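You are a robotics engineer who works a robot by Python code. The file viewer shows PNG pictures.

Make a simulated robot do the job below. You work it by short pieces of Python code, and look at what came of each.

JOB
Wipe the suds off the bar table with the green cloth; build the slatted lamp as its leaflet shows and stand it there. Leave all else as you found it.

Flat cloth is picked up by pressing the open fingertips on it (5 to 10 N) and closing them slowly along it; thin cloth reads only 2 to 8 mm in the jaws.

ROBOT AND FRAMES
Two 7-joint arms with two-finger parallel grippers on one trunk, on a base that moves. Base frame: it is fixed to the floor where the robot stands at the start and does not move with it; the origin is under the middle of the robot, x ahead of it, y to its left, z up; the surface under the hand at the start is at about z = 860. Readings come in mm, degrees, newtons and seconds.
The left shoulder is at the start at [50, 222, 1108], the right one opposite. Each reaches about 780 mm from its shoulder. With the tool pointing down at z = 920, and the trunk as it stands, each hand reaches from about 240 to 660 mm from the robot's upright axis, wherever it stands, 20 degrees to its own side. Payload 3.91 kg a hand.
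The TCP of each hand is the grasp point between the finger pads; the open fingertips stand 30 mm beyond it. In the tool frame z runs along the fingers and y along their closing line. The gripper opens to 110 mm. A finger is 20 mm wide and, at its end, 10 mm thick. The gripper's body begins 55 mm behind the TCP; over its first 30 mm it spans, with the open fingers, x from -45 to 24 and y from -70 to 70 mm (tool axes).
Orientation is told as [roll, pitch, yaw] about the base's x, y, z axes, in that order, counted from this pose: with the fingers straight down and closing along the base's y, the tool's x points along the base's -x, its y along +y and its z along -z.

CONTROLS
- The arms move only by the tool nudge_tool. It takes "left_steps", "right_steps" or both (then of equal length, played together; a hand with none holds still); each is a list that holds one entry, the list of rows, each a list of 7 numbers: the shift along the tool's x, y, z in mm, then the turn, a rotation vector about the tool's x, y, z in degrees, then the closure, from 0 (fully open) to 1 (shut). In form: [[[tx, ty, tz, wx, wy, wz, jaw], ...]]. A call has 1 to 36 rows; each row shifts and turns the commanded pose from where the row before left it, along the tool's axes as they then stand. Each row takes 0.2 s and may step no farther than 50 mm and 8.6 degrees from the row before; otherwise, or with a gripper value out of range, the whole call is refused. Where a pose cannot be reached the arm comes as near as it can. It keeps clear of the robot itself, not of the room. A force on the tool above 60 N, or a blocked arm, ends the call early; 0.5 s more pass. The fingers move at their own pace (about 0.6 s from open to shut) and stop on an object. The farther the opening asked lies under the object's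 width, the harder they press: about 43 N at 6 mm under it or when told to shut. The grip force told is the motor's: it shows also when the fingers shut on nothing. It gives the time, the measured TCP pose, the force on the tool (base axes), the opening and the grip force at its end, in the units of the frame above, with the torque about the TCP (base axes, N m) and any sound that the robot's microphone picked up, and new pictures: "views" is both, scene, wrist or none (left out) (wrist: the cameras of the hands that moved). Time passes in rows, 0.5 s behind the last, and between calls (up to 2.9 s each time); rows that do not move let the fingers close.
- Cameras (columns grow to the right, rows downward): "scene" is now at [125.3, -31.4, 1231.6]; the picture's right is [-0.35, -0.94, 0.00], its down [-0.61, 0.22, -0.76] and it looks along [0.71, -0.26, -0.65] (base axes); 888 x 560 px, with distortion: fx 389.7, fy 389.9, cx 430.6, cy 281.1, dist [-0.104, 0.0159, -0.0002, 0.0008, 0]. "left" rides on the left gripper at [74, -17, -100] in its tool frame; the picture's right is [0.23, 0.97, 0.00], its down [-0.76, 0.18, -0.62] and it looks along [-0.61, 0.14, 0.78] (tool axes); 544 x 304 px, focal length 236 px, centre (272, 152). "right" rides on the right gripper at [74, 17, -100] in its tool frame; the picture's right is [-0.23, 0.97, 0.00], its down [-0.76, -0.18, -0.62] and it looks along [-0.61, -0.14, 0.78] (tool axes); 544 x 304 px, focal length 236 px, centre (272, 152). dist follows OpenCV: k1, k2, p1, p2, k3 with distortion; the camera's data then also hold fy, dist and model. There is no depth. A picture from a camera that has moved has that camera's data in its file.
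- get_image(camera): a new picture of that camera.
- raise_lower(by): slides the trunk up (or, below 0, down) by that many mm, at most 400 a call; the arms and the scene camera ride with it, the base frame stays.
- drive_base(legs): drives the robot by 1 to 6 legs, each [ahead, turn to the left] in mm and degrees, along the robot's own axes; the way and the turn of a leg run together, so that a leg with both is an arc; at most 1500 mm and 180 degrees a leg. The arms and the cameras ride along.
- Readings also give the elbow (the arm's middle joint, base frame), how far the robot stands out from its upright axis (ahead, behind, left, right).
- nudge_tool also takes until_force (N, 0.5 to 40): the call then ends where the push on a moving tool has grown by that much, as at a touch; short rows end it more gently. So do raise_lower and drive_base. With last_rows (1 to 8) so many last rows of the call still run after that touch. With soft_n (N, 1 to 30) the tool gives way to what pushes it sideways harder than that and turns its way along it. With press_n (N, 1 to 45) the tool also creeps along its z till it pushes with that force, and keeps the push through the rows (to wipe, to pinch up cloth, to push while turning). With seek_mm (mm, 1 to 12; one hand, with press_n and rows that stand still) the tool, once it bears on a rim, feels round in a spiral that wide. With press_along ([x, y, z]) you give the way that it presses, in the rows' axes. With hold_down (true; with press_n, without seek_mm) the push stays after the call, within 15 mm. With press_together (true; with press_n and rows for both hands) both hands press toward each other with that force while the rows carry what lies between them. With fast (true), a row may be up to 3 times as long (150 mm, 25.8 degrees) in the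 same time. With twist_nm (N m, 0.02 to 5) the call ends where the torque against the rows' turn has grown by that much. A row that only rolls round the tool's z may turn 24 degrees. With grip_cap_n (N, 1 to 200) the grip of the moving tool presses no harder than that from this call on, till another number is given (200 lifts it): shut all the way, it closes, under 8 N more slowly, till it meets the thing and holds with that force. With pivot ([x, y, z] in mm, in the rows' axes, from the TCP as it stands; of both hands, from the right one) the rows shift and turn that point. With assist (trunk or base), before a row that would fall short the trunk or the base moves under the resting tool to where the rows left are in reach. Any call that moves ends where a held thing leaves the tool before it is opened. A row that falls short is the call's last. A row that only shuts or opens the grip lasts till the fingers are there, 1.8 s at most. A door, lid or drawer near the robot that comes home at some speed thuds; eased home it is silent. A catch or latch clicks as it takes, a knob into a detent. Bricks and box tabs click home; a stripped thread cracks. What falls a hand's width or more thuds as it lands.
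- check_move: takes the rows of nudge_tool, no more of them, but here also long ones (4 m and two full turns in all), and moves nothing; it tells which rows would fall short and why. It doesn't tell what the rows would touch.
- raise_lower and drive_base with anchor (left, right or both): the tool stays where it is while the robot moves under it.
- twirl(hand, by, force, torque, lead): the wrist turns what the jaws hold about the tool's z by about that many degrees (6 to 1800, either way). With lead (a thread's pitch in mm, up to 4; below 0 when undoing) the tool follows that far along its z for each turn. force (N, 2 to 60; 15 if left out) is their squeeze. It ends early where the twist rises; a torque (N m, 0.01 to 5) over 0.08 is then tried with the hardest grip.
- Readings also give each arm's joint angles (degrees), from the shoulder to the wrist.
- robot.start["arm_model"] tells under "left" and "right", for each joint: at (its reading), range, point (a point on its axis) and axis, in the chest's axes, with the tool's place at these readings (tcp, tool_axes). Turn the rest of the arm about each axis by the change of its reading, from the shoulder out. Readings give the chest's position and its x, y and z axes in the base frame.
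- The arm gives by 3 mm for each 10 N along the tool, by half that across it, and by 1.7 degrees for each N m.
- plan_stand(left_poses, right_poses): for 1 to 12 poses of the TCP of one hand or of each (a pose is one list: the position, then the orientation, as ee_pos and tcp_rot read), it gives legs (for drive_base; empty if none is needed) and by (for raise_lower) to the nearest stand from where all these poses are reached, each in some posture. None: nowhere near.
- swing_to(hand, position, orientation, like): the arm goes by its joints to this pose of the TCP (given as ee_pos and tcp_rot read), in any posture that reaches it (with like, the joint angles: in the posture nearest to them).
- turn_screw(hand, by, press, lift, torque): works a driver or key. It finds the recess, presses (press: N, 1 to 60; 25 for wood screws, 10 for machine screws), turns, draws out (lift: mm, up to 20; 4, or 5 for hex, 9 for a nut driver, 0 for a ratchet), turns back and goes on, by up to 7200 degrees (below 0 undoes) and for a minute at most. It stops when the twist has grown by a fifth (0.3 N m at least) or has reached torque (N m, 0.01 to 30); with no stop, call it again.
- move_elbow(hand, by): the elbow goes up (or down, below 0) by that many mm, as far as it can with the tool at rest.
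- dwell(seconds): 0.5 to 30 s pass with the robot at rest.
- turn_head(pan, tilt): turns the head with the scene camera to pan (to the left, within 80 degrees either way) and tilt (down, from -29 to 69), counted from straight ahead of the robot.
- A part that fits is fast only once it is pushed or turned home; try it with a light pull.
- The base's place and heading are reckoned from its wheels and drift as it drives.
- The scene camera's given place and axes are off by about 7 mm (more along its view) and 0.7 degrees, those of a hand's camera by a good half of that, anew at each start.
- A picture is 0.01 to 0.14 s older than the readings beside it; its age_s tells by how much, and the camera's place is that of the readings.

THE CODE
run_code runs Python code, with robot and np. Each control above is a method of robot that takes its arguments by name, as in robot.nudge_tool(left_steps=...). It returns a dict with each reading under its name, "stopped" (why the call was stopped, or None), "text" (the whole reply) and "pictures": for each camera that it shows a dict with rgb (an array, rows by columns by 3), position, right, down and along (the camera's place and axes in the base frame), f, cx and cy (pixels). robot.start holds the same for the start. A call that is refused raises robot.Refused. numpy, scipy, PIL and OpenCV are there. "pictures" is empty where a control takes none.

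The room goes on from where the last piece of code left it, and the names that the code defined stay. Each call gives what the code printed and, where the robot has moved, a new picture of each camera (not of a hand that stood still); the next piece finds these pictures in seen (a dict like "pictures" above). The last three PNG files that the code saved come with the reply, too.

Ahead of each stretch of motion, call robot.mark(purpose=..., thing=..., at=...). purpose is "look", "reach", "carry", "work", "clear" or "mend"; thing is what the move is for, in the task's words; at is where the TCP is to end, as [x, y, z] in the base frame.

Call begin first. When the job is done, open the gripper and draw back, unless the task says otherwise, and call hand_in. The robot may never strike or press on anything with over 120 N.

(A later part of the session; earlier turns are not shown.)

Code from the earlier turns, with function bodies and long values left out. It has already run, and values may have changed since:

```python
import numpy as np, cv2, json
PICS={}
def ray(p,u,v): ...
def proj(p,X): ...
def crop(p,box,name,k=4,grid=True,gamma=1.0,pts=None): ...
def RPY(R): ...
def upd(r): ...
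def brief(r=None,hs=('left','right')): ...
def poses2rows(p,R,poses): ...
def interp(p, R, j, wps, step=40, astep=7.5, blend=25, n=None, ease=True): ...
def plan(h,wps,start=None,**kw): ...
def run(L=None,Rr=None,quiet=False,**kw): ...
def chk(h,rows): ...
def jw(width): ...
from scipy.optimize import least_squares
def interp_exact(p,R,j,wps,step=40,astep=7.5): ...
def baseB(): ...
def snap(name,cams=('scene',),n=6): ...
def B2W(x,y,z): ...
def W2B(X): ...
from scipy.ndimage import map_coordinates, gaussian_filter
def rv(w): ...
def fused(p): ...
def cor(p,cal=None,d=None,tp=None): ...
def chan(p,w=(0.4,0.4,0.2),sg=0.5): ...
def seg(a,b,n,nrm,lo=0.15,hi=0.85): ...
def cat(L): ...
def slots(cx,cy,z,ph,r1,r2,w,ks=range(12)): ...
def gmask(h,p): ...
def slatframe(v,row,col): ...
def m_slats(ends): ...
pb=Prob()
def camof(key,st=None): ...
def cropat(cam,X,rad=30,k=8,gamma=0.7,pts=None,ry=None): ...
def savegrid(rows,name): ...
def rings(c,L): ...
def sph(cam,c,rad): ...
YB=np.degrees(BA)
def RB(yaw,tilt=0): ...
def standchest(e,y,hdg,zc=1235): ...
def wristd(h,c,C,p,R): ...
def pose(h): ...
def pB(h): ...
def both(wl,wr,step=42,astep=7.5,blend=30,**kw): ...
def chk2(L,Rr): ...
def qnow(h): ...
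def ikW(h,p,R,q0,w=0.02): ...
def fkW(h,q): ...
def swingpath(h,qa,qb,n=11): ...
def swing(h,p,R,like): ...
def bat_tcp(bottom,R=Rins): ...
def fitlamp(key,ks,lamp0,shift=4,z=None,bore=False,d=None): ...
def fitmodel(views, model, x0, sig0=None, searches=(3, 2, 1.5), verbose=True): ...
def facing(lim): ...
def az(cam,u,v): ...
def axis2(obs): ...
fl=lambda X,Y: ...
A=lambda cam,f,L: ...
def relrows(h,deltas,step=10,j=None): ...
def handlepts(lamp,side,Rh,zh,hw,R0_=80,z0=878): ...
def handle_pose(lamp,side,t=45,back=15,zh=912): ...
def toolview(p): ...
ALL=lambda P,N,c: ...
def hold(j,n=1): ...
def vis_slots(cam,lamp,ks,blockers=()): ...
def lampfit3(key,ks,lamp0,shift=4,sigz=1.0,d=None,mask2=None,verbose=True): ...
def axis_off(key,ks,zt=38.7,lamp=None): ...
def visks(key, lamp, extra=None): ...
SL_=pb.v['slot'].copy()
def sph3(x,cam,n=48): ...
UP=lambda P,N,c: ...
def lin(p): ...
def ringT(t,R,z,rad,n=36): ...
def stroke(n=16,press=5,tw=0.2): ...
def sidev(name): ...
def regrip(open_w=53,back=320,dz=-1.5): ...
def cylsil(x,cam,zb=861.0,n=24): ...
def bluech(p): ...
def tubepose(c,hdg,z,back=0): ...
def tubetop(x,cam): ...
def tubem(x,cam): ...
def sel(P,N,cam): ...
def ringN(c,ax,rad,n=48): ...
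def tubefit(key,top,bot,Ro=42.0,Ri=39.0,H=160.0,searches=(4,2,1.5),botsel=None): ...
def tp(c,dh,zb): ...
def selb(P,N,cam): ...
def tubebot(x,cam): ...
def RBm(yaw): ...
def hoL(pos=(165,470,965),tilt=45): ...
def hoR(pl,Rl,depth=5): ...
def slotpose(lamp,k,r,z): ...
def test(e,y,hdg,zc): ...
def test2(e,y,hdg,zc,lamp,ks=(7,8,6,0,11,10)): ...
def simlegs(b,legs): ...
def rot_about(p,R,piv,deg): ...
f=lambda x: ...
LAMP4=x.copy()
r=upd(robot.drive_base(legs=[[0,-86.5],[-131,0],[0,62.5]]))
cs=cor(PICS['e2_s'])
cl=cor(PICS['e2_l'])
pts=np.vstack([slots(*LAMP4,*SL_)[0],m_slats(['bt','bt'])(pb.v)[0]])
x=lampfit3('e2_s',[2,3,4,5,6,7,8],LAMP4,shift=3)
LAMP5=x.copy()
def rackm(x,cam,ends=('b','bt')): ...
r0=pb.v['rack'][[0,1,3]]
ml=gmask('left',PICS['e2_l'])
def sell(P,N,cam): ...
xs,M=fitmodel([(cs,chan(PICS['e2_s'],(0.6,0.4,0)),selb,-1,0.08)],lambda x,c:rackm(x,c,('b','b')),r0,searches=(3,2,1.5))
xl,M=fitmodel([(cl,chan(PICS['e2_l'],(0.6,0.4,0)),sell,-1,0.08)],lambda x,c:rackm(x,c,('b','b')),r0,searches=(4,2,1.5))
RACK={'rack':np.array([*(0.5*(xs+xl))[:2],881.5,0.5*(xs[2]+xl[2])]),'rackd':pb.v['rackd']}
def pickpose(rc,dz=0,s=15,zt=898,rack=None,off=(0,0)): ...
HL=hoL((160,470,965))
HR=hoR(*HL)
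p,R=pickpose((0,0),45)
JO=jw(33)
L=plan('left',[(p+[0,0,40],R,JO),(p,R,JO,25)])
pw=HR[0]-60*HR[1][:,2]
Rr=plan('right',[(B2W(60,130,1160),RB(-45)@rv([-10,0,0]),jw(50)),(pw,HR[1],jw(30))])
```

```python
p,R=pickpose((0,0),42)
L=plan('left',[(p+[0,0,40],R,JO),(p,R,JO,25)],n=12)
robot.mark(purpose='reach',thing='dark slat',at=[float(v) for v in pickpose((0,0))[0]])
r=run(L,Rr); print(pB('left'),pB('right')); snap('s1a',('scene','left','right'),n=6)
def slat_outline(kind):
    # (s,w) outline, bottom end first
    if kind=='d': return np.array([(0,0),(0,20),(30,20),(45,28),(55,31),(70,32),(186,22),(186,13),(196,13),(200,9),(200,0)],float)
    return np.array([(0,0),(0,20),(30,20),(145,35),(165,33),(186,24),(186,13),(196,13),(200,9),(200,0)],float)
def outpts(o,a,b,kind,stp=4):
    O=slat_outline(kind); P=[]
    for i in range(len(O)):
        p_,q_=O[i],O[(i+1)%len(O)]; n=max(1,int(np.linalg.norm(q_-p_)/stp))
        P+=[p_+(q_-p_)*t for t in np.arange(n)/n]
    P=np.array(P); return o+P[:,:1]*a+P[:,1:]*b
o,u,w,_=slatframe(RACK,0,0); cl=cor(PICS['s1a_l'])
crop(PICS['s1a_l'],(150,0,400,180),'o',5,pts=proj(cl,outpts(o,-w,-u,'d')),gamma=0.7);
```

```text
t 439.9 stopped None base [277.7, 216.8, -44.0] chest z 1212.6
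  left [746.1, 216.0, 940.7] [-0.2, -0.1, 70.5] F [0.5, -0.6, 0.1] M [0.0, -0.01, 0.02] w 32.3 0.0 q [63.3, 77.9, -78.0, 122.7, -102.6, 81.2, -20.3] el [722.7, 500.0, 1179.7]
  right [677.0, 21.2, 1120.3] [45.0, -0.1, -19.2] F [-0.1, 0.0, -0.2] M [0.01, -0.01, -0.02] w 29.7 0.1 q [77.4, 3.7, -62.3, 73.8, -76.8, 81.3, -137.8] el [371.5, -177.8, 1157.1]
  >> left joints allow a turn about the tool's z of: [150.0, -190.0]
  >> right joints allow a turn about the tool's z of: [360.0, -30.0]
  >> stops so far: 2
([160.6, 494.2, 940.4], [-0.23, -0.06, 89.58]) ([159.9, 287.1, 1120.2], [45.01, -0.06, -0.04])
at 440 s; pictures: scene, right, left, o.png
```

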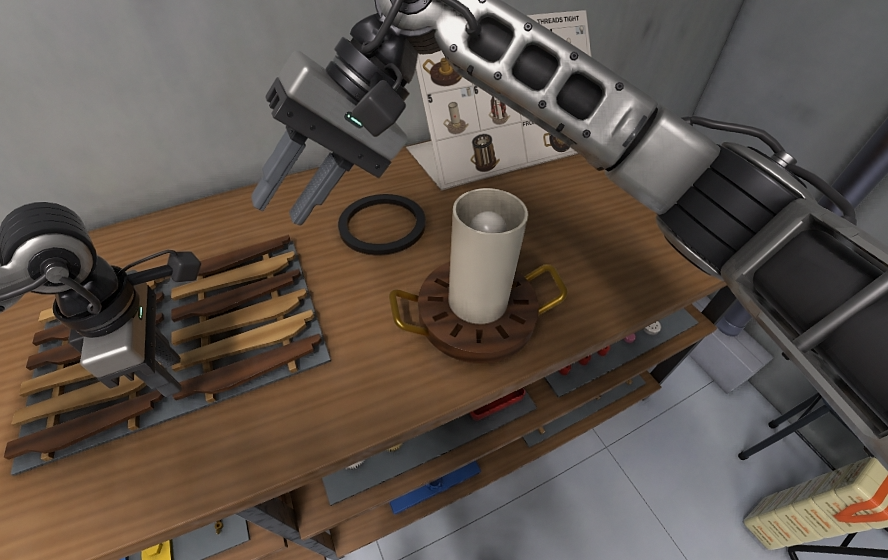

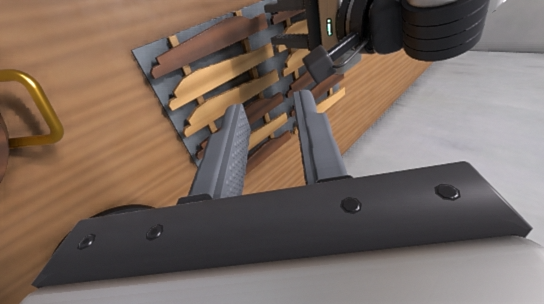

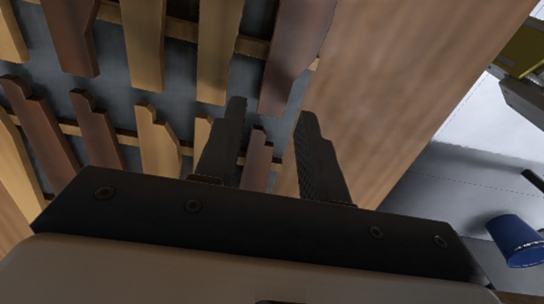

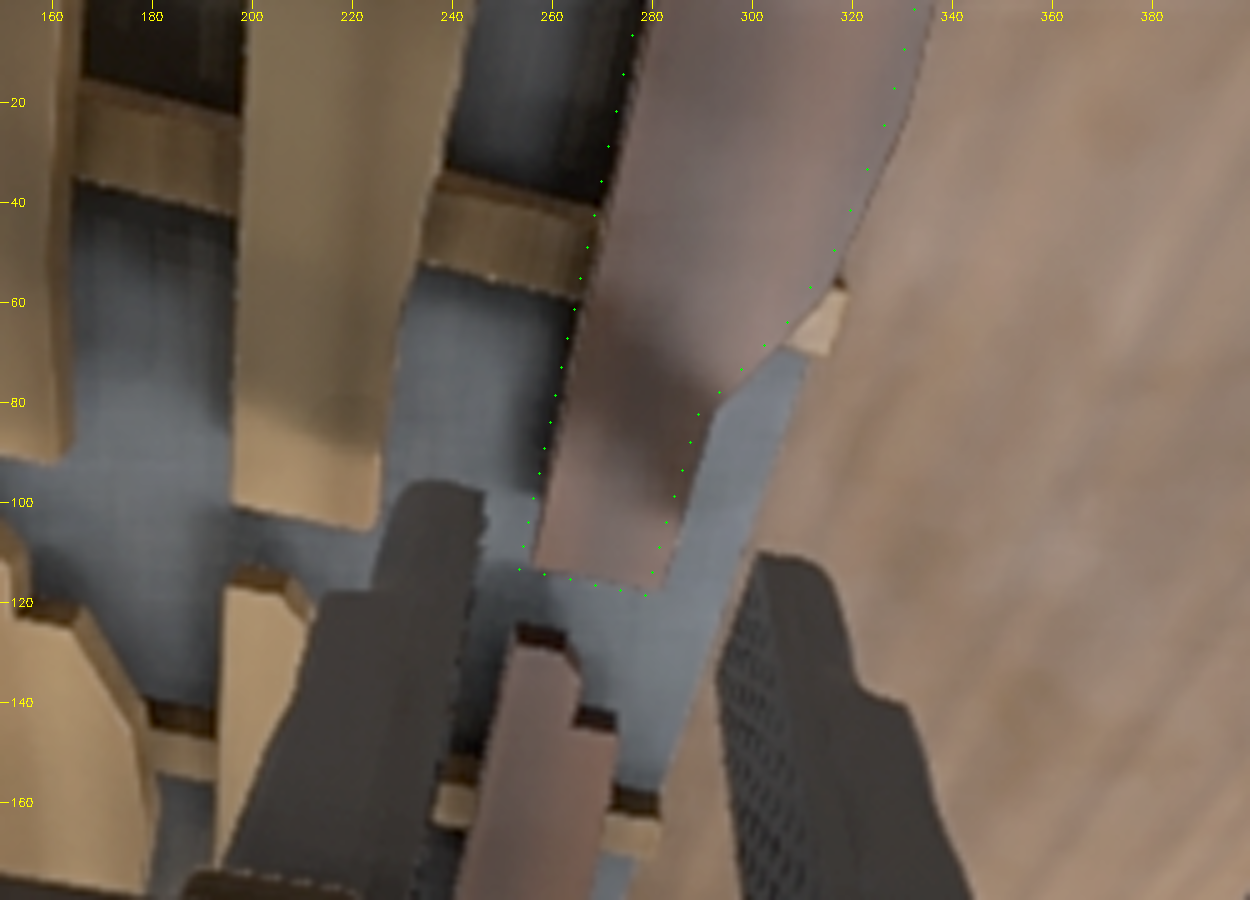

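```python
def cchan(p,sg=0.5,cb=2.5):
    g=np.log(p['rgb'].astype(np.float32)+12); Y=g@np.array([0.35,0.45,0.2],np.float32); C=(g[...,0]-g[...,2])*cb
    return [gaussian_filter(Y,sg),gaussian_filter(C,sg+0.3)]
def measure2(cam,Gs,P,T,N,search=3.0,minG=0.04,mask=None):
    q=proj(cam,P); t=proj(cam,P+0.2*T)-q; t/=np.linalg.norm(t,axis=1,keepdims=True)+1e-12
    n=np.stack([-t[:,1],t[:,0]],1); o=proj(cam,P+0.2*N)-q; n*=np.where((n*o).sum(1)<0,-1,1)[:,None]
    ss=np.arange(-search-1,search+1.01,0.25); d=0
    for G in Gs:
        prof=0
        for a in (-0.7,0,0.7):
            X=q[:,None,:]+ss[None,:,None]*n[:,None,:]+a*t[:,None,:]
            prof=prof+map_coordinates(G,[X[...,1],X[...,0]],order=3,mode='nearest',prefilter=False)/3
        d=d+(prof[:,4:]-prof[:,:-4])**2
    d=np.sqrt(d); s2=ss[2:-2]
    k=np.argmax(d[:,1:-1]*np.exp(-0.5*(s2[1:-1]/(1.5*search))**2),1)+1; i=np.arange(len(P))
    a,b,c=d[i,k-1],d[i,k],d[i,k+1]; den=a-2*b+c
    off=np.where(den<-1e-9,0.5*(a-c)/np.where(den<-1e-9,den,-1),0).clip(-1,1)
    sm=s2[k]+off*0.25; m=q+sm[:,None]*n; H,W=Gs[0].shape
    ok=(b>minG)&(np.abs(sm)<search)&(m[:,0]>2)&(m[:,0]<W-3)&(m[:,1]>2)&(m[:,1]<H-3)
    if mask is not None: ok&=~mask[np.clip(m[:,1].round().astype(int),0,H-1),np.clip(m[:,0].round().astype(int),0,W-1)]
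    return m,n,ok,b
def footfit(key,rc,off0=(0,0),show=True):
    p=PICS[key]; cam=cor(p); Gs=cchan(p); mask=gmask('left',p); o0,u0,w0,_=slatframe(RACK,*rc)
    def fr(x):
        Q=rv([0,0,x[2]]); return o0+x[0]*u0+x[1]*w0,Q@u0,Q@w0
    def mod(x):
        o,u,w=fr(x); return cat([seg(o,o-70*w,24,u,0.03,1),seg(o,o-20*u,10,w,0.12,0.88),seg(o-20*u,o-20*u-29*w,10,-u,0.08,0.95)])
    x=np.array([*off0,0.])
    for s in (5,2.5,1.5):
        m,n,ok,b=measure2(cam,Gs,*mod(x),s,0.04,mask)
        so=least_squares(lambda y:np.r_[((proj(cam,mod(y)[0][ok])-m[ok])*n[ok]).sum(1),0.05*(y[:2]-off0),0.5*y[2]],x,loss='soft_l1',f_scale=0.3); x=so.x
    print(key,rc,'foot off',x.round(2),'n',ok[:24].sum(),ok[24:34].sum(),ok[34:].sum(),'med',np.median(np.abs(so.fun)).round(2))
    im=crop(p,(195,0,345,150),None,4,pts=proj(cam,mod(x)[0]),gamma=0.7)
    return x,im
fx,im=footfit('s1a_l',(0,0)); savegrid([[im]],'o')
```

```text
s1a_l (0, 0) foot off [-1.7 -0.7  0.5] n 24 10 10 med 0.29
at 440 s; pictures: o.png
```

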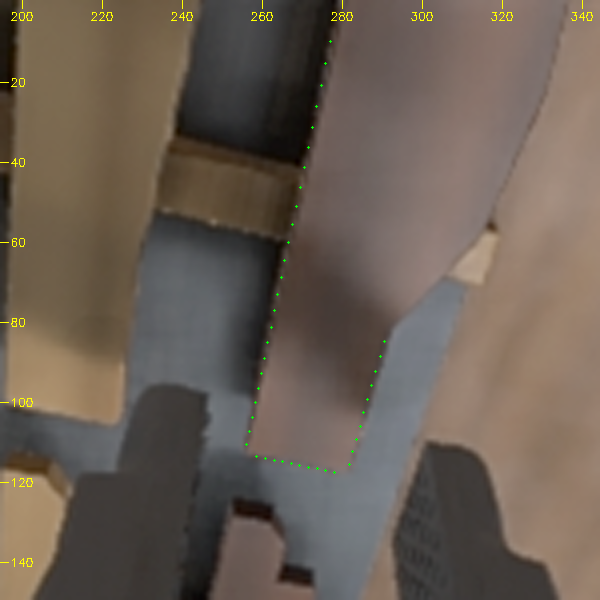

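```python
def pick_rows(rc,fx,zt=898.5):
    p,R=pickpose(rc,0,zt=zt,off=fx[:2]); p0,R0=pose('left')
    P=interp_exact(p0,R0,JO,[(p+[0,0,22],R,JO)],step=24)+[(p+[0,0,8],R,JO),(p,R,JO),(p,R,JO)]
    return poses2rows(p0,R0,P)+hold(1.0,1),(p,R)
def lift_rows(pR,n=None):
    p,R=pR; P=[(p+[0,0,8],R,1.0)]+interp(p+[0,0,8],R,1.0,[(p+[0,0,32],R,1.0,22),(*HL,1.0)],step=42,astep=7.5,blend=20,n=n)
    return poses2rows(p,R,P)
L,pR=pick_rows((0,0),fx)
robot.mark(purpose='reach',thing='dark slat',at=[float(v) for v in pR[0]])
r=run(L,None); snap('s1g',('left',),n=2)
if r['stopped'] is None and 16<r['left_grip_width']<22:
    robot.mark(purpose='carry',thing='dark slat',at=[float(v) for v in HL[0]])
    r=run(lift_rows(pR),None); print(pB('left')); snap('s1b',('scene','left','right'),n=6)
    tl,Rl=fused(PICS['s1b_l']); o=tl+Rl@[-15,-10,17]; P=outpts(o,Rl[:,0],Rl[:,1],'d')
    a=crop(PICS['s1b_r'],(180,10,360,160),None,4,pts=proj(cor(PICS['s1b_r']),np.vstack([P,P+7*Rl[:,2]])),gamma=0.7)
    b=crop(PICS['s1b_l'],(180,10,360,160),None,4,pts=proj(cor(PICS['s1b_l']),P),gamma=0.7); savegrid([[a,b]],'o')
```

```text
t 441.6 stopped None base [277.7, 216.8, -44.0] chest z 1214.5
  left [746.7, 219.3, 898.3] [0.1, 0.0, 70.2] F [-0.5, 0.5, 0.2] M [0.01, 0.0, 0.01] w 19.8 42.7 q [60.4, 75.9, -83.4, 119.4, -107.4, 74.5, -20.3] el [725.9, 495.6, 1169.0]
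  >> left joints allow a turn about the tool's z of: [150.0, -190.0]
  >> stops so far: 2
t 444.0 stopped None base [277.7, 216.8, -44.0] chest z 1214.5
  left [738.8, 195.1, 963.6] [0.3, 45.0, 71.1] F [-0.1, 0.7, -1.0] M [0.0, 0.03, -0.01] w 19.8 43.4 q [56.6, 94.3, -82.6, 118.3, -54.5, 37.9, -68.9] el [676.3, 563.3, 1220.3]
  >> left joints allow a turn about the tool's z of: [100.0, -240.0]
  >> stops so far: 2
([161.0, 471.3, 963.6], [0.22, 45.01, 90.16])
at 444 s; pictures: scene, left, o.png
```

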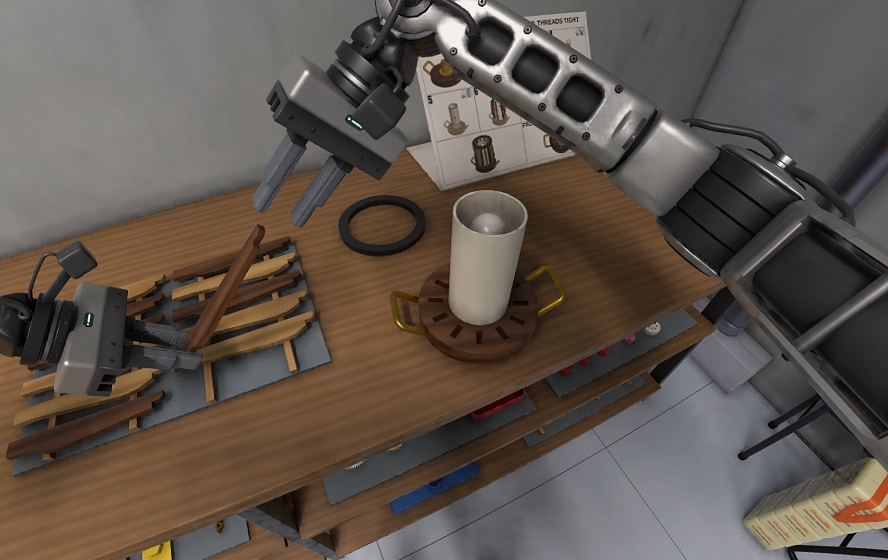

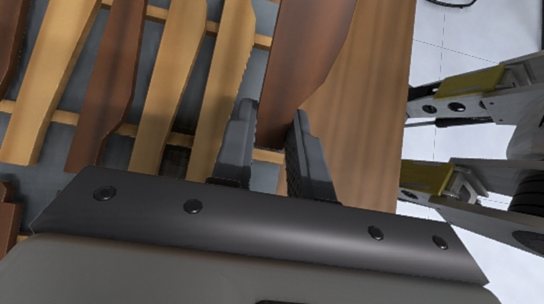

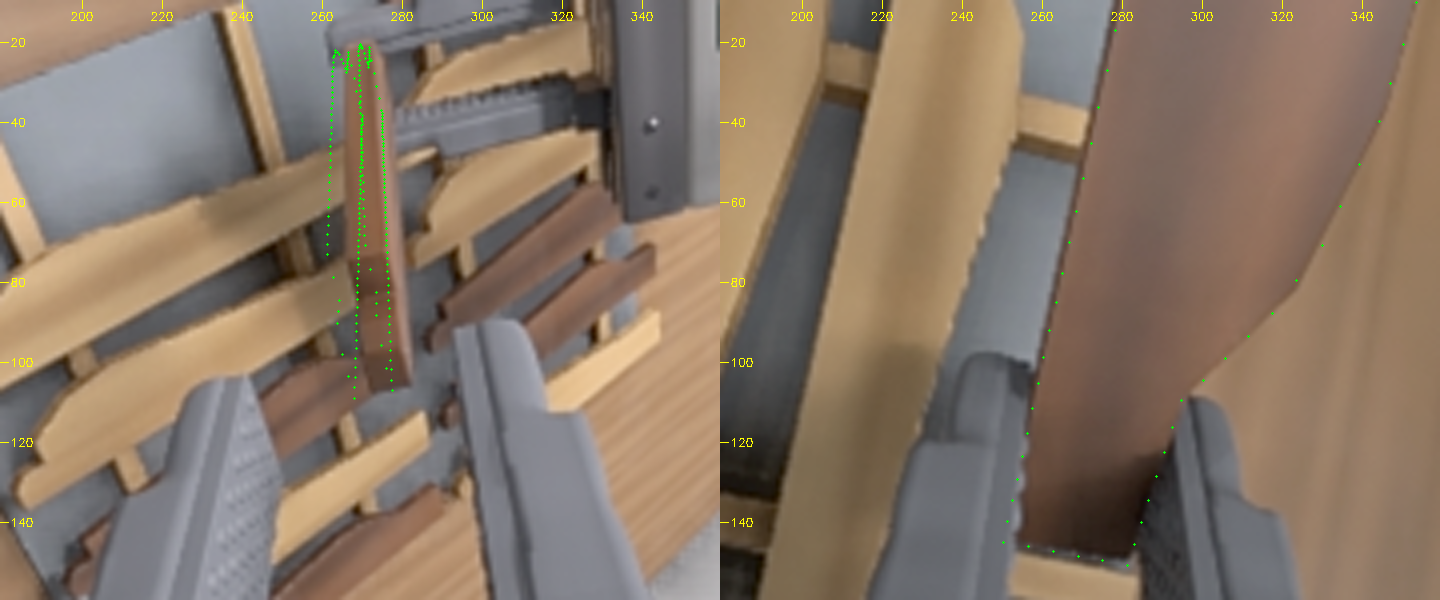

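```python
tr,Rr1=fused(PICS['s1b_r']); print('top corner in right tool',(Rr1.T@(o+200*Rl[:,0]+3.5*Rl[:,2]-tr)).round(1),'bottom',(Rr1.T@(o+3.5*Rl[:,2]-tr)).round(1))
a=crop(PICS['s1b_r'],(245,10,305,120),None,10,gamma=0.8)
b=crop(PICS['s1b_s'],(170,215,290,375),None,7,gamma=0.7,pts=proj(cor(PICS['s1b_s']),np.vstack([P,P+7*Rl[:,2]])))[:1100]
savegrid([[a,b]],'o')
```

```text
top corner in right tool [-11.7  -1.1  56.1] bottom [-11.4  -1.2 256.1]
at 444 s; pictures: o.png
```

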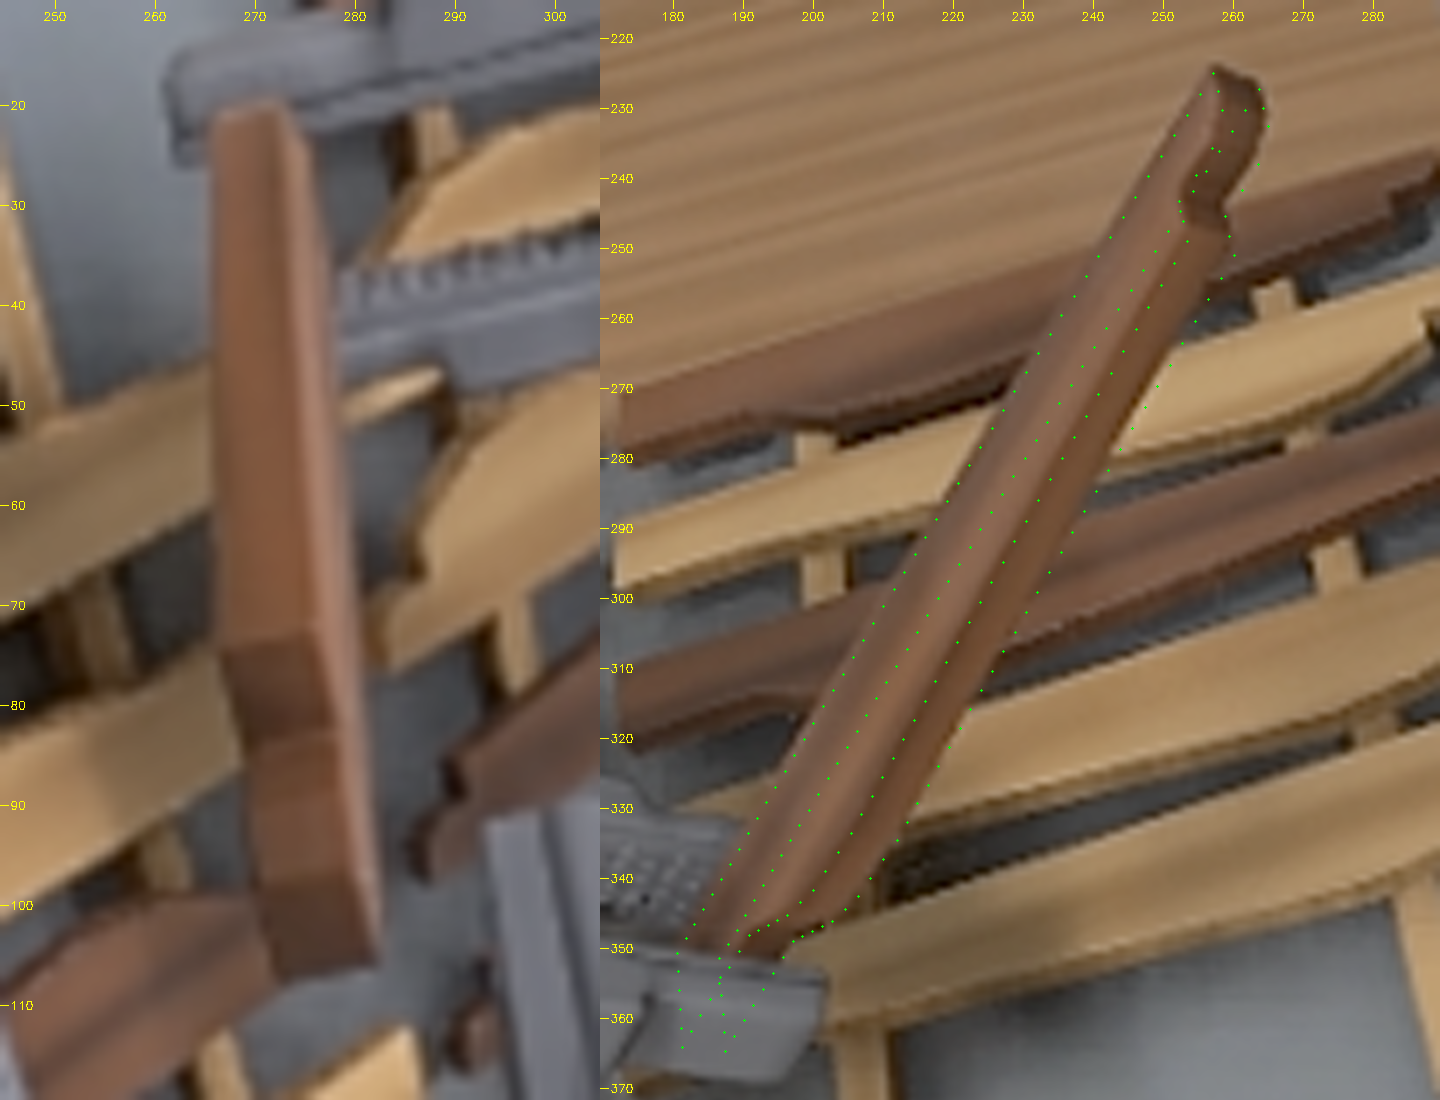

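```python
def profile(key,o,a,b,ss,w0,srch=4):
    p=PICS[key]; cam=cor(p); Gs=cchan(p); nrm=np.cross(a,b); out=[]
    P=o+ss[:,None]*a+w0[:,None]*b
    m,n,ok,bb=measure2(cam,Gs,P,np.tile(a,(len(ss),1)),np.tile(b,(len(ss),1)),srch,0.03)
    for q in m:
        oo,d=ray(cam,*q); X=oo+d*((o-oo)@nrm)/(d@nrm); out.append([(X-o)@a,(X-o)@b])
    return np.array(out),ok
O=slat_outline('d'); ss=np.arange(26,80,2.)
for key in ('s1b_l','s1g_l'):
    tl,Rl=fused(PICS[key]); o=tl+Rl@[-15,-10,17]
    A,ok=profile(key,o,Rl[:,0],Rl[:,1],ss,np.interp(ss,O[1:7,0],O[1:7,1]),3); B_,ok2=profile(key,o,Rl[:,0],Rl[:,1],ss,0*ss,3)
    print(key); print(' '.join(f'{a_[0]:.0f}:{a_[1]:.1f}/{b_[1]:.1f}' for a_,b_,k in zip(A,B_,ok) if k))
    E,ok=profile(key,o,Rl[:,1],Rl[:,0],np.arange(4,18,2.),np.zeros(7),4); print('end',E[:,1].round(1))
o,u,w,_=slatframe(RACK,0,0); o=o+fx[0]*u+fx[1]*w
A,ok=profile('s1a_l',o,-w,-u,np.arange(2,80,3.),np.interp(np.arange(2,80,3.),O[1:7,0],O[1:7,1]),3); B_,ok2=profile('s1a_l',o,-w,-u,np.arange(2,80,3.),0*np.arange(2,80,3.),3)
print(' '.join(f'{a_[0]:.0f}:{a_[1]:.1f}/{b_[1]:.1f}' for a_,b_,k in zip(A,B_,ok) if k))
crop(PICS['s1b_l'],(230,0,380,160),'o',7,gamma=0.7);
```

```text
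s1b_l
26:20.5/-0.7 28:20.5/-0.7 30:21.0/-0.6 32:21.3/-0.7 34:22.2/-0.7 36:23.3/-0.7 38:24.4/-0.7 40:25.7/-0.7 42:26.7/-0.7 44:27.6/-0.8 46:28.5/-0.8 48:29.6/-0.8 50:30.2/-0.8 52:30.4/-0.8 54:30.6/-0.8 56:30.8/-0.9 58:31.0/-0.1 60:31.2/-0.9 62:31.3/-0.9 64:31.1/-0.9 66:31.4/-0.8 68:31.5/-0.9 70:31.7/-0.8 72:32.2/-0.9 74:31.9/-0.9 76:31.7/-0.9 78:31.5/-0.9
end [-1.5 -1.5 -1.5 -1.4 -1.4 -1.4 -1.3]
s1g_l
26:20.0/-0.5 28:20.6/-0.4 30:20.8/-0.4 32:21.6/-1.2 34:22.2/-1.2 36:23.1/-1.2 38:24.1/-1.3 40:25.1/-1.3 44:27.5/-1.4 46:28.5/-1.4 48:29.5/-1.4 50:29.9/-1.4 52:30.8/-1.4 54:30.3/-1.4 56:30.6/-1.4 58:30.8/-1.5 60:31.1/-1.3 62:31.2/-1.5 64:31.5/-1.5 66:31.8/-1.5 68:32.1/-1.5 70:31.5/-1.5 72:31.7/-1.5 74:31.4/-1.5 76:31.2/-1.5 78:30.9/-1.5
end [-0.3  0.   0.2  0.2  0.2  0.4  0.2]
2:20.7/-0.2 5:20.8/-0.3 8:21.0/-0.4 11:20.8/-0.7 14:20.7/-0.1 17:20.5/-0.3 20:20.4/-0.6 23:20.5/-0.7 26:20.5/-0.8 29:20.5/-0.7 32:21.4/-0.9 35:23.4/-0.8 38:25.0/-0.9 41:25.9/-0.5 44:28.2/-0.5 47:29.8/-0.2 50:30.5/-0.6 53:30.5/-0.7 56:30.9/-0.3 59:31.1/-0.2 62:32.1/-0.5 65:32.4/-0.6 68:32.8/-0.6 71:32.9/-0.7 74:32.5/-0.6 77:32.3/-1.3
at 444 s; pictures: o.png
```

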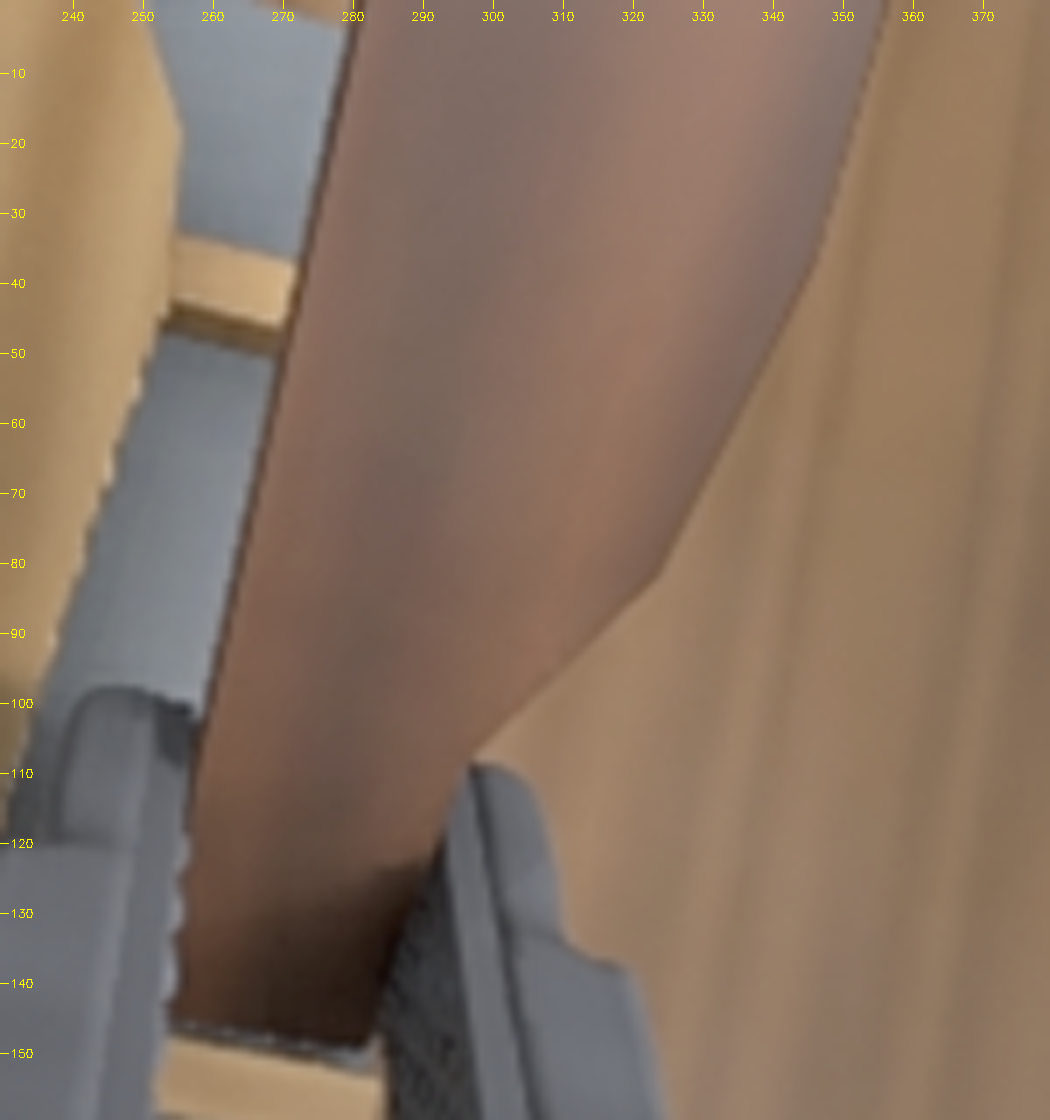

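```python
PROF={'d':np.array([(0,20),(30.5,20),(50,29.4),(72,31.6),(186,22.5)],float),'l':np.array([(0,20),(30.5,20),(145,34.5),(165,32.5),(186,24)],float)}
TH=7.0
def slatT(x):
    # x: top inner corner (mid-thickness) in tool axes, rot about y, rot about x, rot about z ; returns foot origin, s axis, w axis, t axis
    Q=rv([x[4],x[3],x[5]]); a=Q@[0,0,-1.]; return np.array(x[:3])-200*a,a,Q@[1.,0,0],Q@[0,1.,0]
def slatsil(x,kind,th=None,foot=False):
    th=th or TH; o,a,b,c=slatT(x); X=lambda s,w,t:o+s*a+w*b+t*th/2*c; Pf=PROF[kind]; L=[]; tag=[]
    def add(nm,sg): L.append(sg); tag.extend([nm]*len(sg[0]))
    if kind=='d':
        add('L',seg(X(*Pf[3],-1),X(*Pf[4],-1),24,-c,0.02,0.97)); add('L',seg(X(*Pf[2],-1),X(*Pf[3],-1),4,-c,0.3,0.9))
        add('H',seg(X(0,20,-1),X(0,20,1),3,b,0.3,0.7) if foot else seg(X(*Pf[2],-1),X(*Pf[2],1),3,b,0.3,0.7))
    else:
        add('L',seg(X(*Pf[1],-1),X(*Pf[2],-1),10,-c,0.1,0.9)); add('L',seg(X(*Pf[2],-1),X(*Pf[3],-1),4,-c)); add('L',seg(X(*Pf[3],-1),X(*Pf[4],-1),6,-c))
        add('H',seg(X(0,20,-1),X(0,20,1),3,b,0.3,0.7))
    add('R',seg(X(0,0,1),X(200,0,1),36,c,0.03,0.98))
    add('Lt',seg(X(186,13,-1),X(196,13,-1),3,-c)); add('Lt',seg(X(200,9,-1),X(200,0,-1),3,-c))
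    add('T',seg(X(200,0,-1),X(200,0,1),4,-b,0.25,0.75))
    return cat(L),np.array(tag)
def slatfit(key,kind,x0,sig,use=('L','H','R','Lt','T'),searches=(5,2.5,1.5),foot=False,mask=None,verbose=True):
    p=PICS[key]; cam=toolview(p); Gs=cchan(p); x=np.array(x0,float); x0=x.copy(); sig=np.array(sig,float)
    for s in searches:
        (P,T,N),tag=slatsil(x,kind,foot=foot); m,n,ok,b=measure2(cam,Gs,P,T,N,s,0.04,mask); ok&=np.isin(tag,use)
        so=least_squares(lambda y:np.r_[((proj(cam,slatsil(y,kind,foot=foot)[0][0][ok])-m[ok])*n[ok]).sum(1),0.4*(y-x0)/sig],x,loss='soft_l1',f_scale=0.3); x=so.x
    res=so.fun[:ok.sum()]
    if verbose: print(key,'slat',x.round(2).tolist(),{t:(int((tag[ok]==t).sum()),round(float(np.median(res[tag[ok]==t])),2)) for t in use if (tag[ok]==t).any()})
    return x,proj(cam,slatsil(x,kind,foot=foot)[0][0])
x,q=slatfit('s1b_r','d',[-11.7,2,56,0,0,0],[3,4,1,0.7,0.7,0.3])
a=crop(PICS['s1b_r'],(245,10,305,120),'o',10,gamma=0.8,pts=q)
```

```text
s1b_r slat [-11.0, 2.97, 54.92, 0.23, 0.07, -0.85] {'L': (28, 0.02), 'H': (3, 0.13), 'R': (35, -0.16), 'Lt': (6, -0.83), 'T': (4, 0.01)}
at 444 s; pictures: o.png
```

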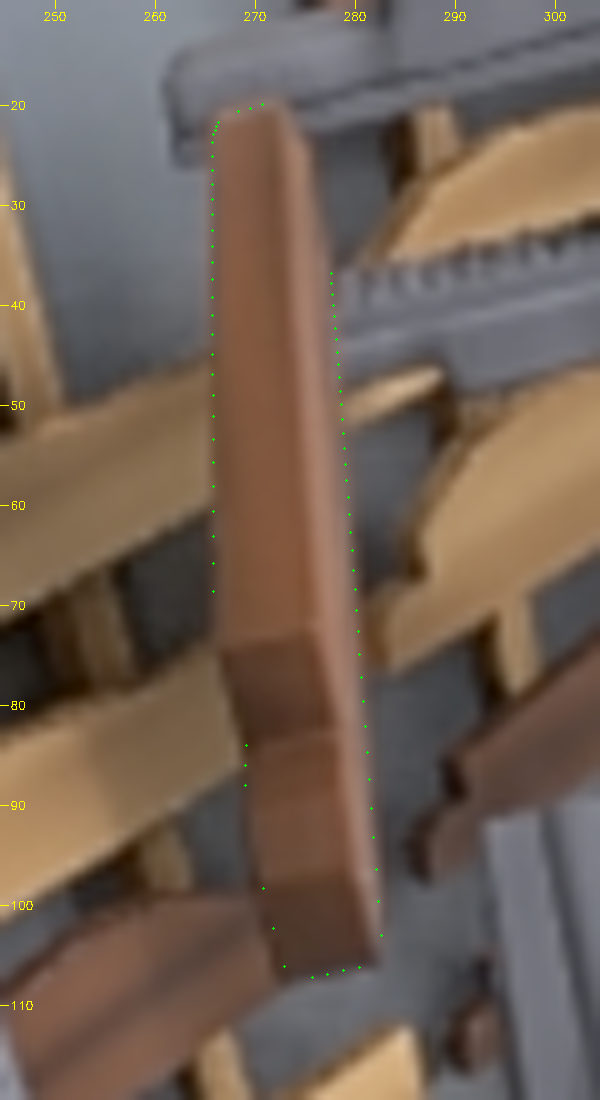

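```python
def take_rows(x,tgt=(-10.3,0,-5)):
    d=np.array(x[:3])-tgt; fr=[(0.6,0.22),(1,0.55),(1,0.85),(1,1.0)]; rows=[]; last=np.zeros(3)
    for (a,b),w_ in zip(fr,(26,20,17,17)):
        c=np.array([d[0]*a,d[1]*a,d[2]*b]); rows.append([*map(float,c-last),0,0,0,jw(w_)]); last=c
    return rows+hold(jw(17),1)+hold(1.0,1)
robot.mark(purpose='reach',thing='dark slat (hand over)',at=[float(v) for v in HR[0]])
r=run(None,take_rows(x)); brief(r,['left']); snap('s1c',('right',),n=6)
x2,q=slatfit('s1c_r','d',[-10.3,0,-5,0,0,0],[2,1,1,0.7,0.4,0.2],searches=(3,2,1.5))
a=crop(PICS['s1c_r'],(235,15,315,175),'o',7,gamma=0.8,pts=q)
```

```text
t 445.8 stopped None base [277.7, 216.8, -44.0] chest z 1214.5
  right [693.4, 62.1, 1081.3] [45.0, 0.0, -19.1] F [0.7, 0.7, 0.6] M [0.0, 0.0, 0.02] w 7.0 42.9 q [73.8, -1.2, -66.2, 72.3, -80.8, 75.8, -137.5] el [385.5, -150.8, 1139.0]
  >> right joints allow a turn about the tool's z of: [360.0, -30.0]
  >> stops so far: 2
t 445.8 stopped None base [277.7, 216.8, -44.0] chest z 1214.5
  left [738.6, 195.2, 963.7] [0.4, 44.9, 71.1] F [-0.2, -0.5, -0.1] M [-0.01, 0.01, 0.03] w 19.8 42.8 q [56.6, 94.3, -82.6, 118.4, -54.6, 38.0, -68.8] el [676.3, 563.3, 1220.3]
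  >> right joints allow a turn about the tool's z of: [360.0, -30.0]
  >> stops so far: 2
s1c_r slat [-7.65, 1.19, -5.87, -0.15, 0.45, -0.68] {'L': (28, -0.05), 'H': (3, 0.11), 'R': (36, -0.07), 'Lt': (4, -0.58), 'T': (2, 0.04)}
at 446 s; pictures: scene, right, o.png
```

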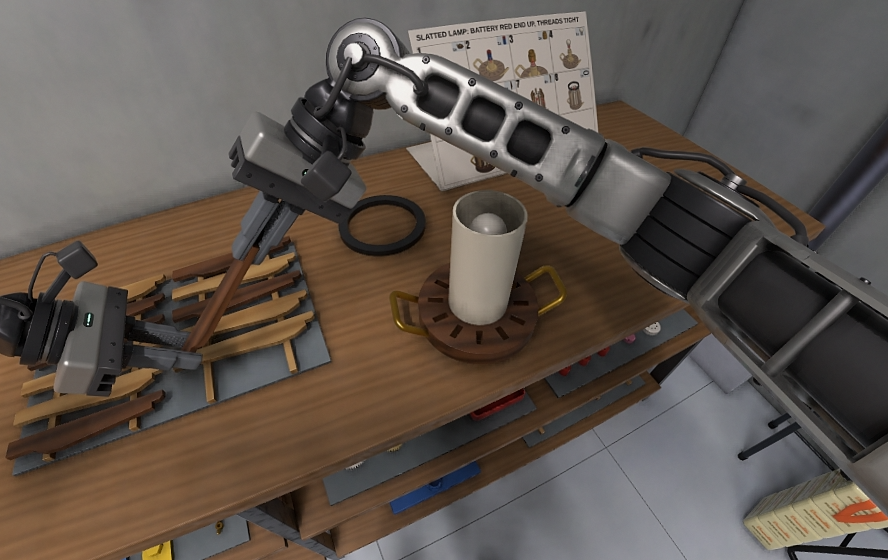

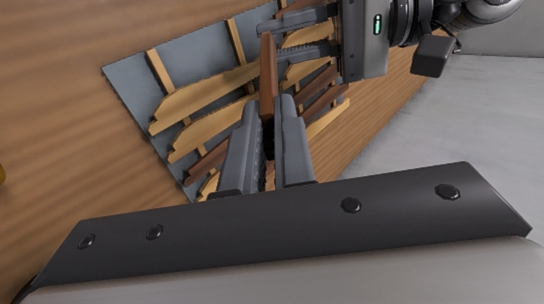

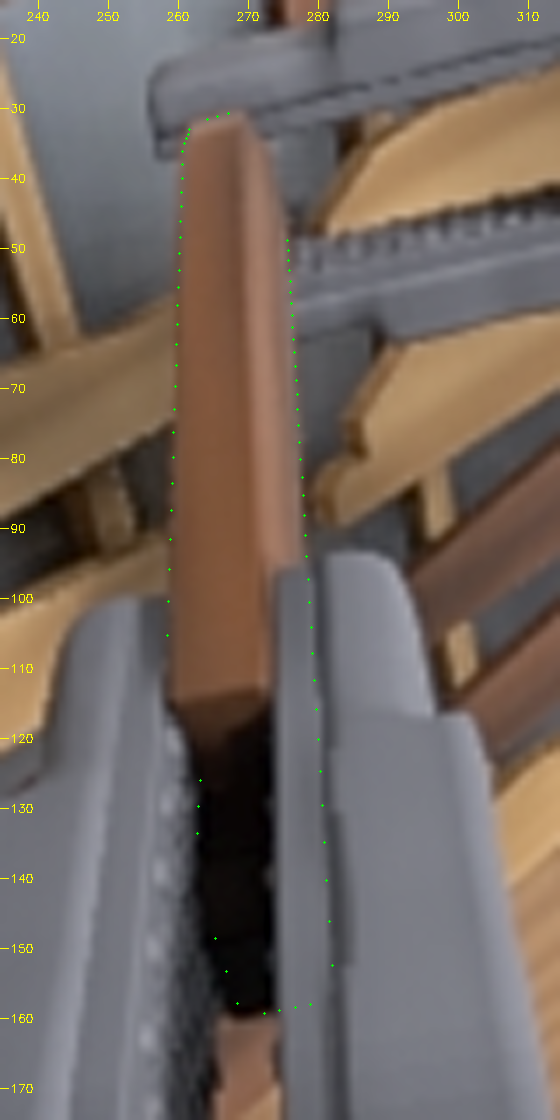

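```python
def slatsil(x,kind,th=None,foot=False):
    th=th or TH; o,a,b,c=slatT(x); X=lambda s,w,t:o+s*a+w*b+t*th/2*c; Pf=PROF[kind]; L=[]; tag=[]
    def add(nm,sg): L.append(sg); tag.extend([nm]*len(sg[0]))
    if kind=='d':
        add('L',seg(X(*Pf[3],-1),X(*Pf[4],-1),24,-c,0.02,0.9)); add('L',seg(X(*Pf[2],-1),X(*Pf[3],-1),3,-c,0.5,0.95))
        add('H',seg(X(0,20,-1),X(0,20,1),3,b,0.3,0.7) if foot else seg(X(*Pf[2],-1),X(*Pf[2],1),3,b,0.3,0.7))
    else:
        add('L',seg(X(*Pf[1],-1),X(*Pf[2],-1),16,-c,0.15,0.95)); add('L',seg(X(*Pf[2],-1),X(*Pf[3],-1),6,-c)); add('L',seg(X(*Pf[3],-1),X(*Pf[4],-1),4,-c,0.15,0.6))
        add('H',seg(X(0,20,-1),X(0,20,1),3,b,0.3,0.7))
    add('R',seg(X(0,0,1),X(108,0,1),24,c,0.05,1)); add('R2',seg(X(112,0,1),X(200,0,1),14,c,0.0,0.97))
    add('Lt',seg(X(200,9,-1),X(200,0,-1),3,-c))
    add('S',seg(X(*Pf[4],-1),X(*Pf[4],1),4,b,0.25,0.75))
    add('T',seg(X(200,0,-1),X(200,0,1),3,-b,0.15,0.45))
    return cat(L),np.array(tag)
TH=6.9
FREE=('L','H','R','R2','S','T'); HELD=('L','H','R','S','T')
x,q=slatfit('s1b_r','d',[-11.7,2,56,0,0,0],[3,4,1,0.7,0.7,0.3],use=FREE)
x2,q=slatfit('s1c_r','d',[-9,0,-5,0,0,0],[2,1,1,0.7,0.4,0.1],searches=(3,2,1.5),use=HELD)
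x3,q=slatfit('s1c_r','d',[-9,0,-5,0,0,0],[2,1,3,0.7,0.4,0.1],searches=(3,2,1.5),use=HELD)
a=crop(PICS['s1c_r'],(235,15,315,175),'o',7,gamma=0.8,pts=q)
LAMP=LAMP5.copy()
def slot_az(k): return LAMP[3]+30*k-YB
def Rtilt(yaw,roll): return RB(yaw)@rv([-roll,0,0])
def carry_wps(k,xs=None,zf=903.5):
    c=W2B(LAMP[:3]); az_=slot_az(k); yaw=(az_+180+315)%360-315
    az0=80.; da={0:-78,1:-48,2:-18,3:12,4:42,5:72,6:102,7:132,8:162,9:-168,10:-138,11:-108}[k]; az1=az0+da; az1+=((az_-az1+180)%360-180)
    far=k in (0,1,9,10,11)
    rr=lambda a_:(126-14*max(0,np.cos(np.radians(a_+10)))**2)
    pts=[(c[0]+rr(a_)*np.cos(np.radians(a_)),c[1]+rr(a_)*np.sin(np.radians(a_))) for a_ in np.linspace(az0,az1,max(2,int(abs(az1-az0)/25)+2))[1:]]
    return pts,yaw,az1
print([ (k,np.round(carry_wps(k)[1:],0).tolist()) for k in range(12)])
```

```text
s1b_r slat [-14.1, 2.7, 55.24, 1.41, -0.08, -1.48] {'L': (27, -0.06), 'H': (3, 0.04), 'R': (23, 0.04), 'R2': (13, -0.14), 'S': (4, 0.02)}
s1c_r slat [-7.76, 0.77, -5.81, -0.09, 0.3, -0.27] {'L': (27, -0.12), 'H': (3, 0.18), 'R': (24, -0.11), 'S': (1, 0.01), 'T': (3, -0.02)}
s1c_r slat [-6.44, 1.15, -7.39, -0.49, 0.42, -0.14] {'L': (27, -0.13), 'H': (3, 0.18), 'R': (24, -0.1), 'T': (3, 0.0)}
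[(0, [-178.0, 2.0]), (1, [-148.0, 32.0]), (2, [-118.0, 62.0]), (3, [-88.0, 92.0]), (4, [-58.0, 122.0]), (5, [-28.0, 152.0]), (6, [2.0, 182.0]), (7, [32.0, 212.0]), (8, [-298.0, 242.0]), (9, [-268.0, -88.0]), (10, [-238.0, -58.0]), (11, [-208.0, -28.0])]
at 446 s; pictures: o.png
```

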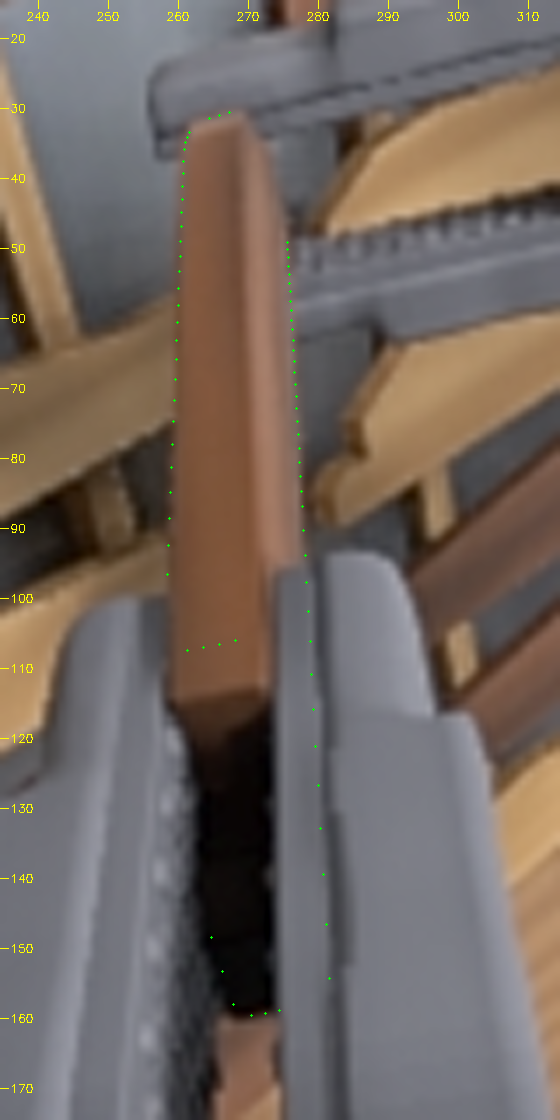

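```python
def rect(key,o,a,b,s0,s1,w0,w1,sc=8,cam=None):
    p=PICS[key]; cam=cam or cor(p); S,W_=np.meshgrid(np.arange(s0,s1,1/sc),np.arange(w0,w1,1/sc))
    q=proj(cam,o+S.reshape(-1,1)*a+W_.reshape(-1,1)*b).reshape(S.shape+(2,)).astype(np.float32)
    im=cv2.remap(p['rgb'],q[...,0],q[...,1],cv2.INTER_CUBIC); im=(255*(np.clip(im,0,255)/255.)**0.7).astype(np.uint8).copy()
    for s in range(int(np.ceil(s0/10)*10),int(s1),10):
        c=int((s-s0)*sc); cv2.line(im,(c,0),(c,8),(255,255,0),1); cv2.putText(im,str(s),(c-10,20),0,0.4,(255,255,0),1)
        for w in range(0,int(w1),10): cv2.circle(im,(c,int((w-w0)*sc)),1,(0,255,0),-1)
    return im
ims=[]
for key,rc,off in (('s1a_l',(0,1),fx),('s1a_l',(2,1),fx),('e2_l',(5,1),[0.3,1.7]),('e2_l',(3,1),[0.3,1.7]),('e2_s',(1,0),[-0.4,-1.7])):
    o,u,w,_=slatframe(RACK,*rc); o=o+off[0]*u+off[1]*w
    ims.append([rect(key,o,-w,-u,-5,210,-8,42,6)])
savegrid(ims,'o')
```

```text
at 446 s; pictures: o.png
```

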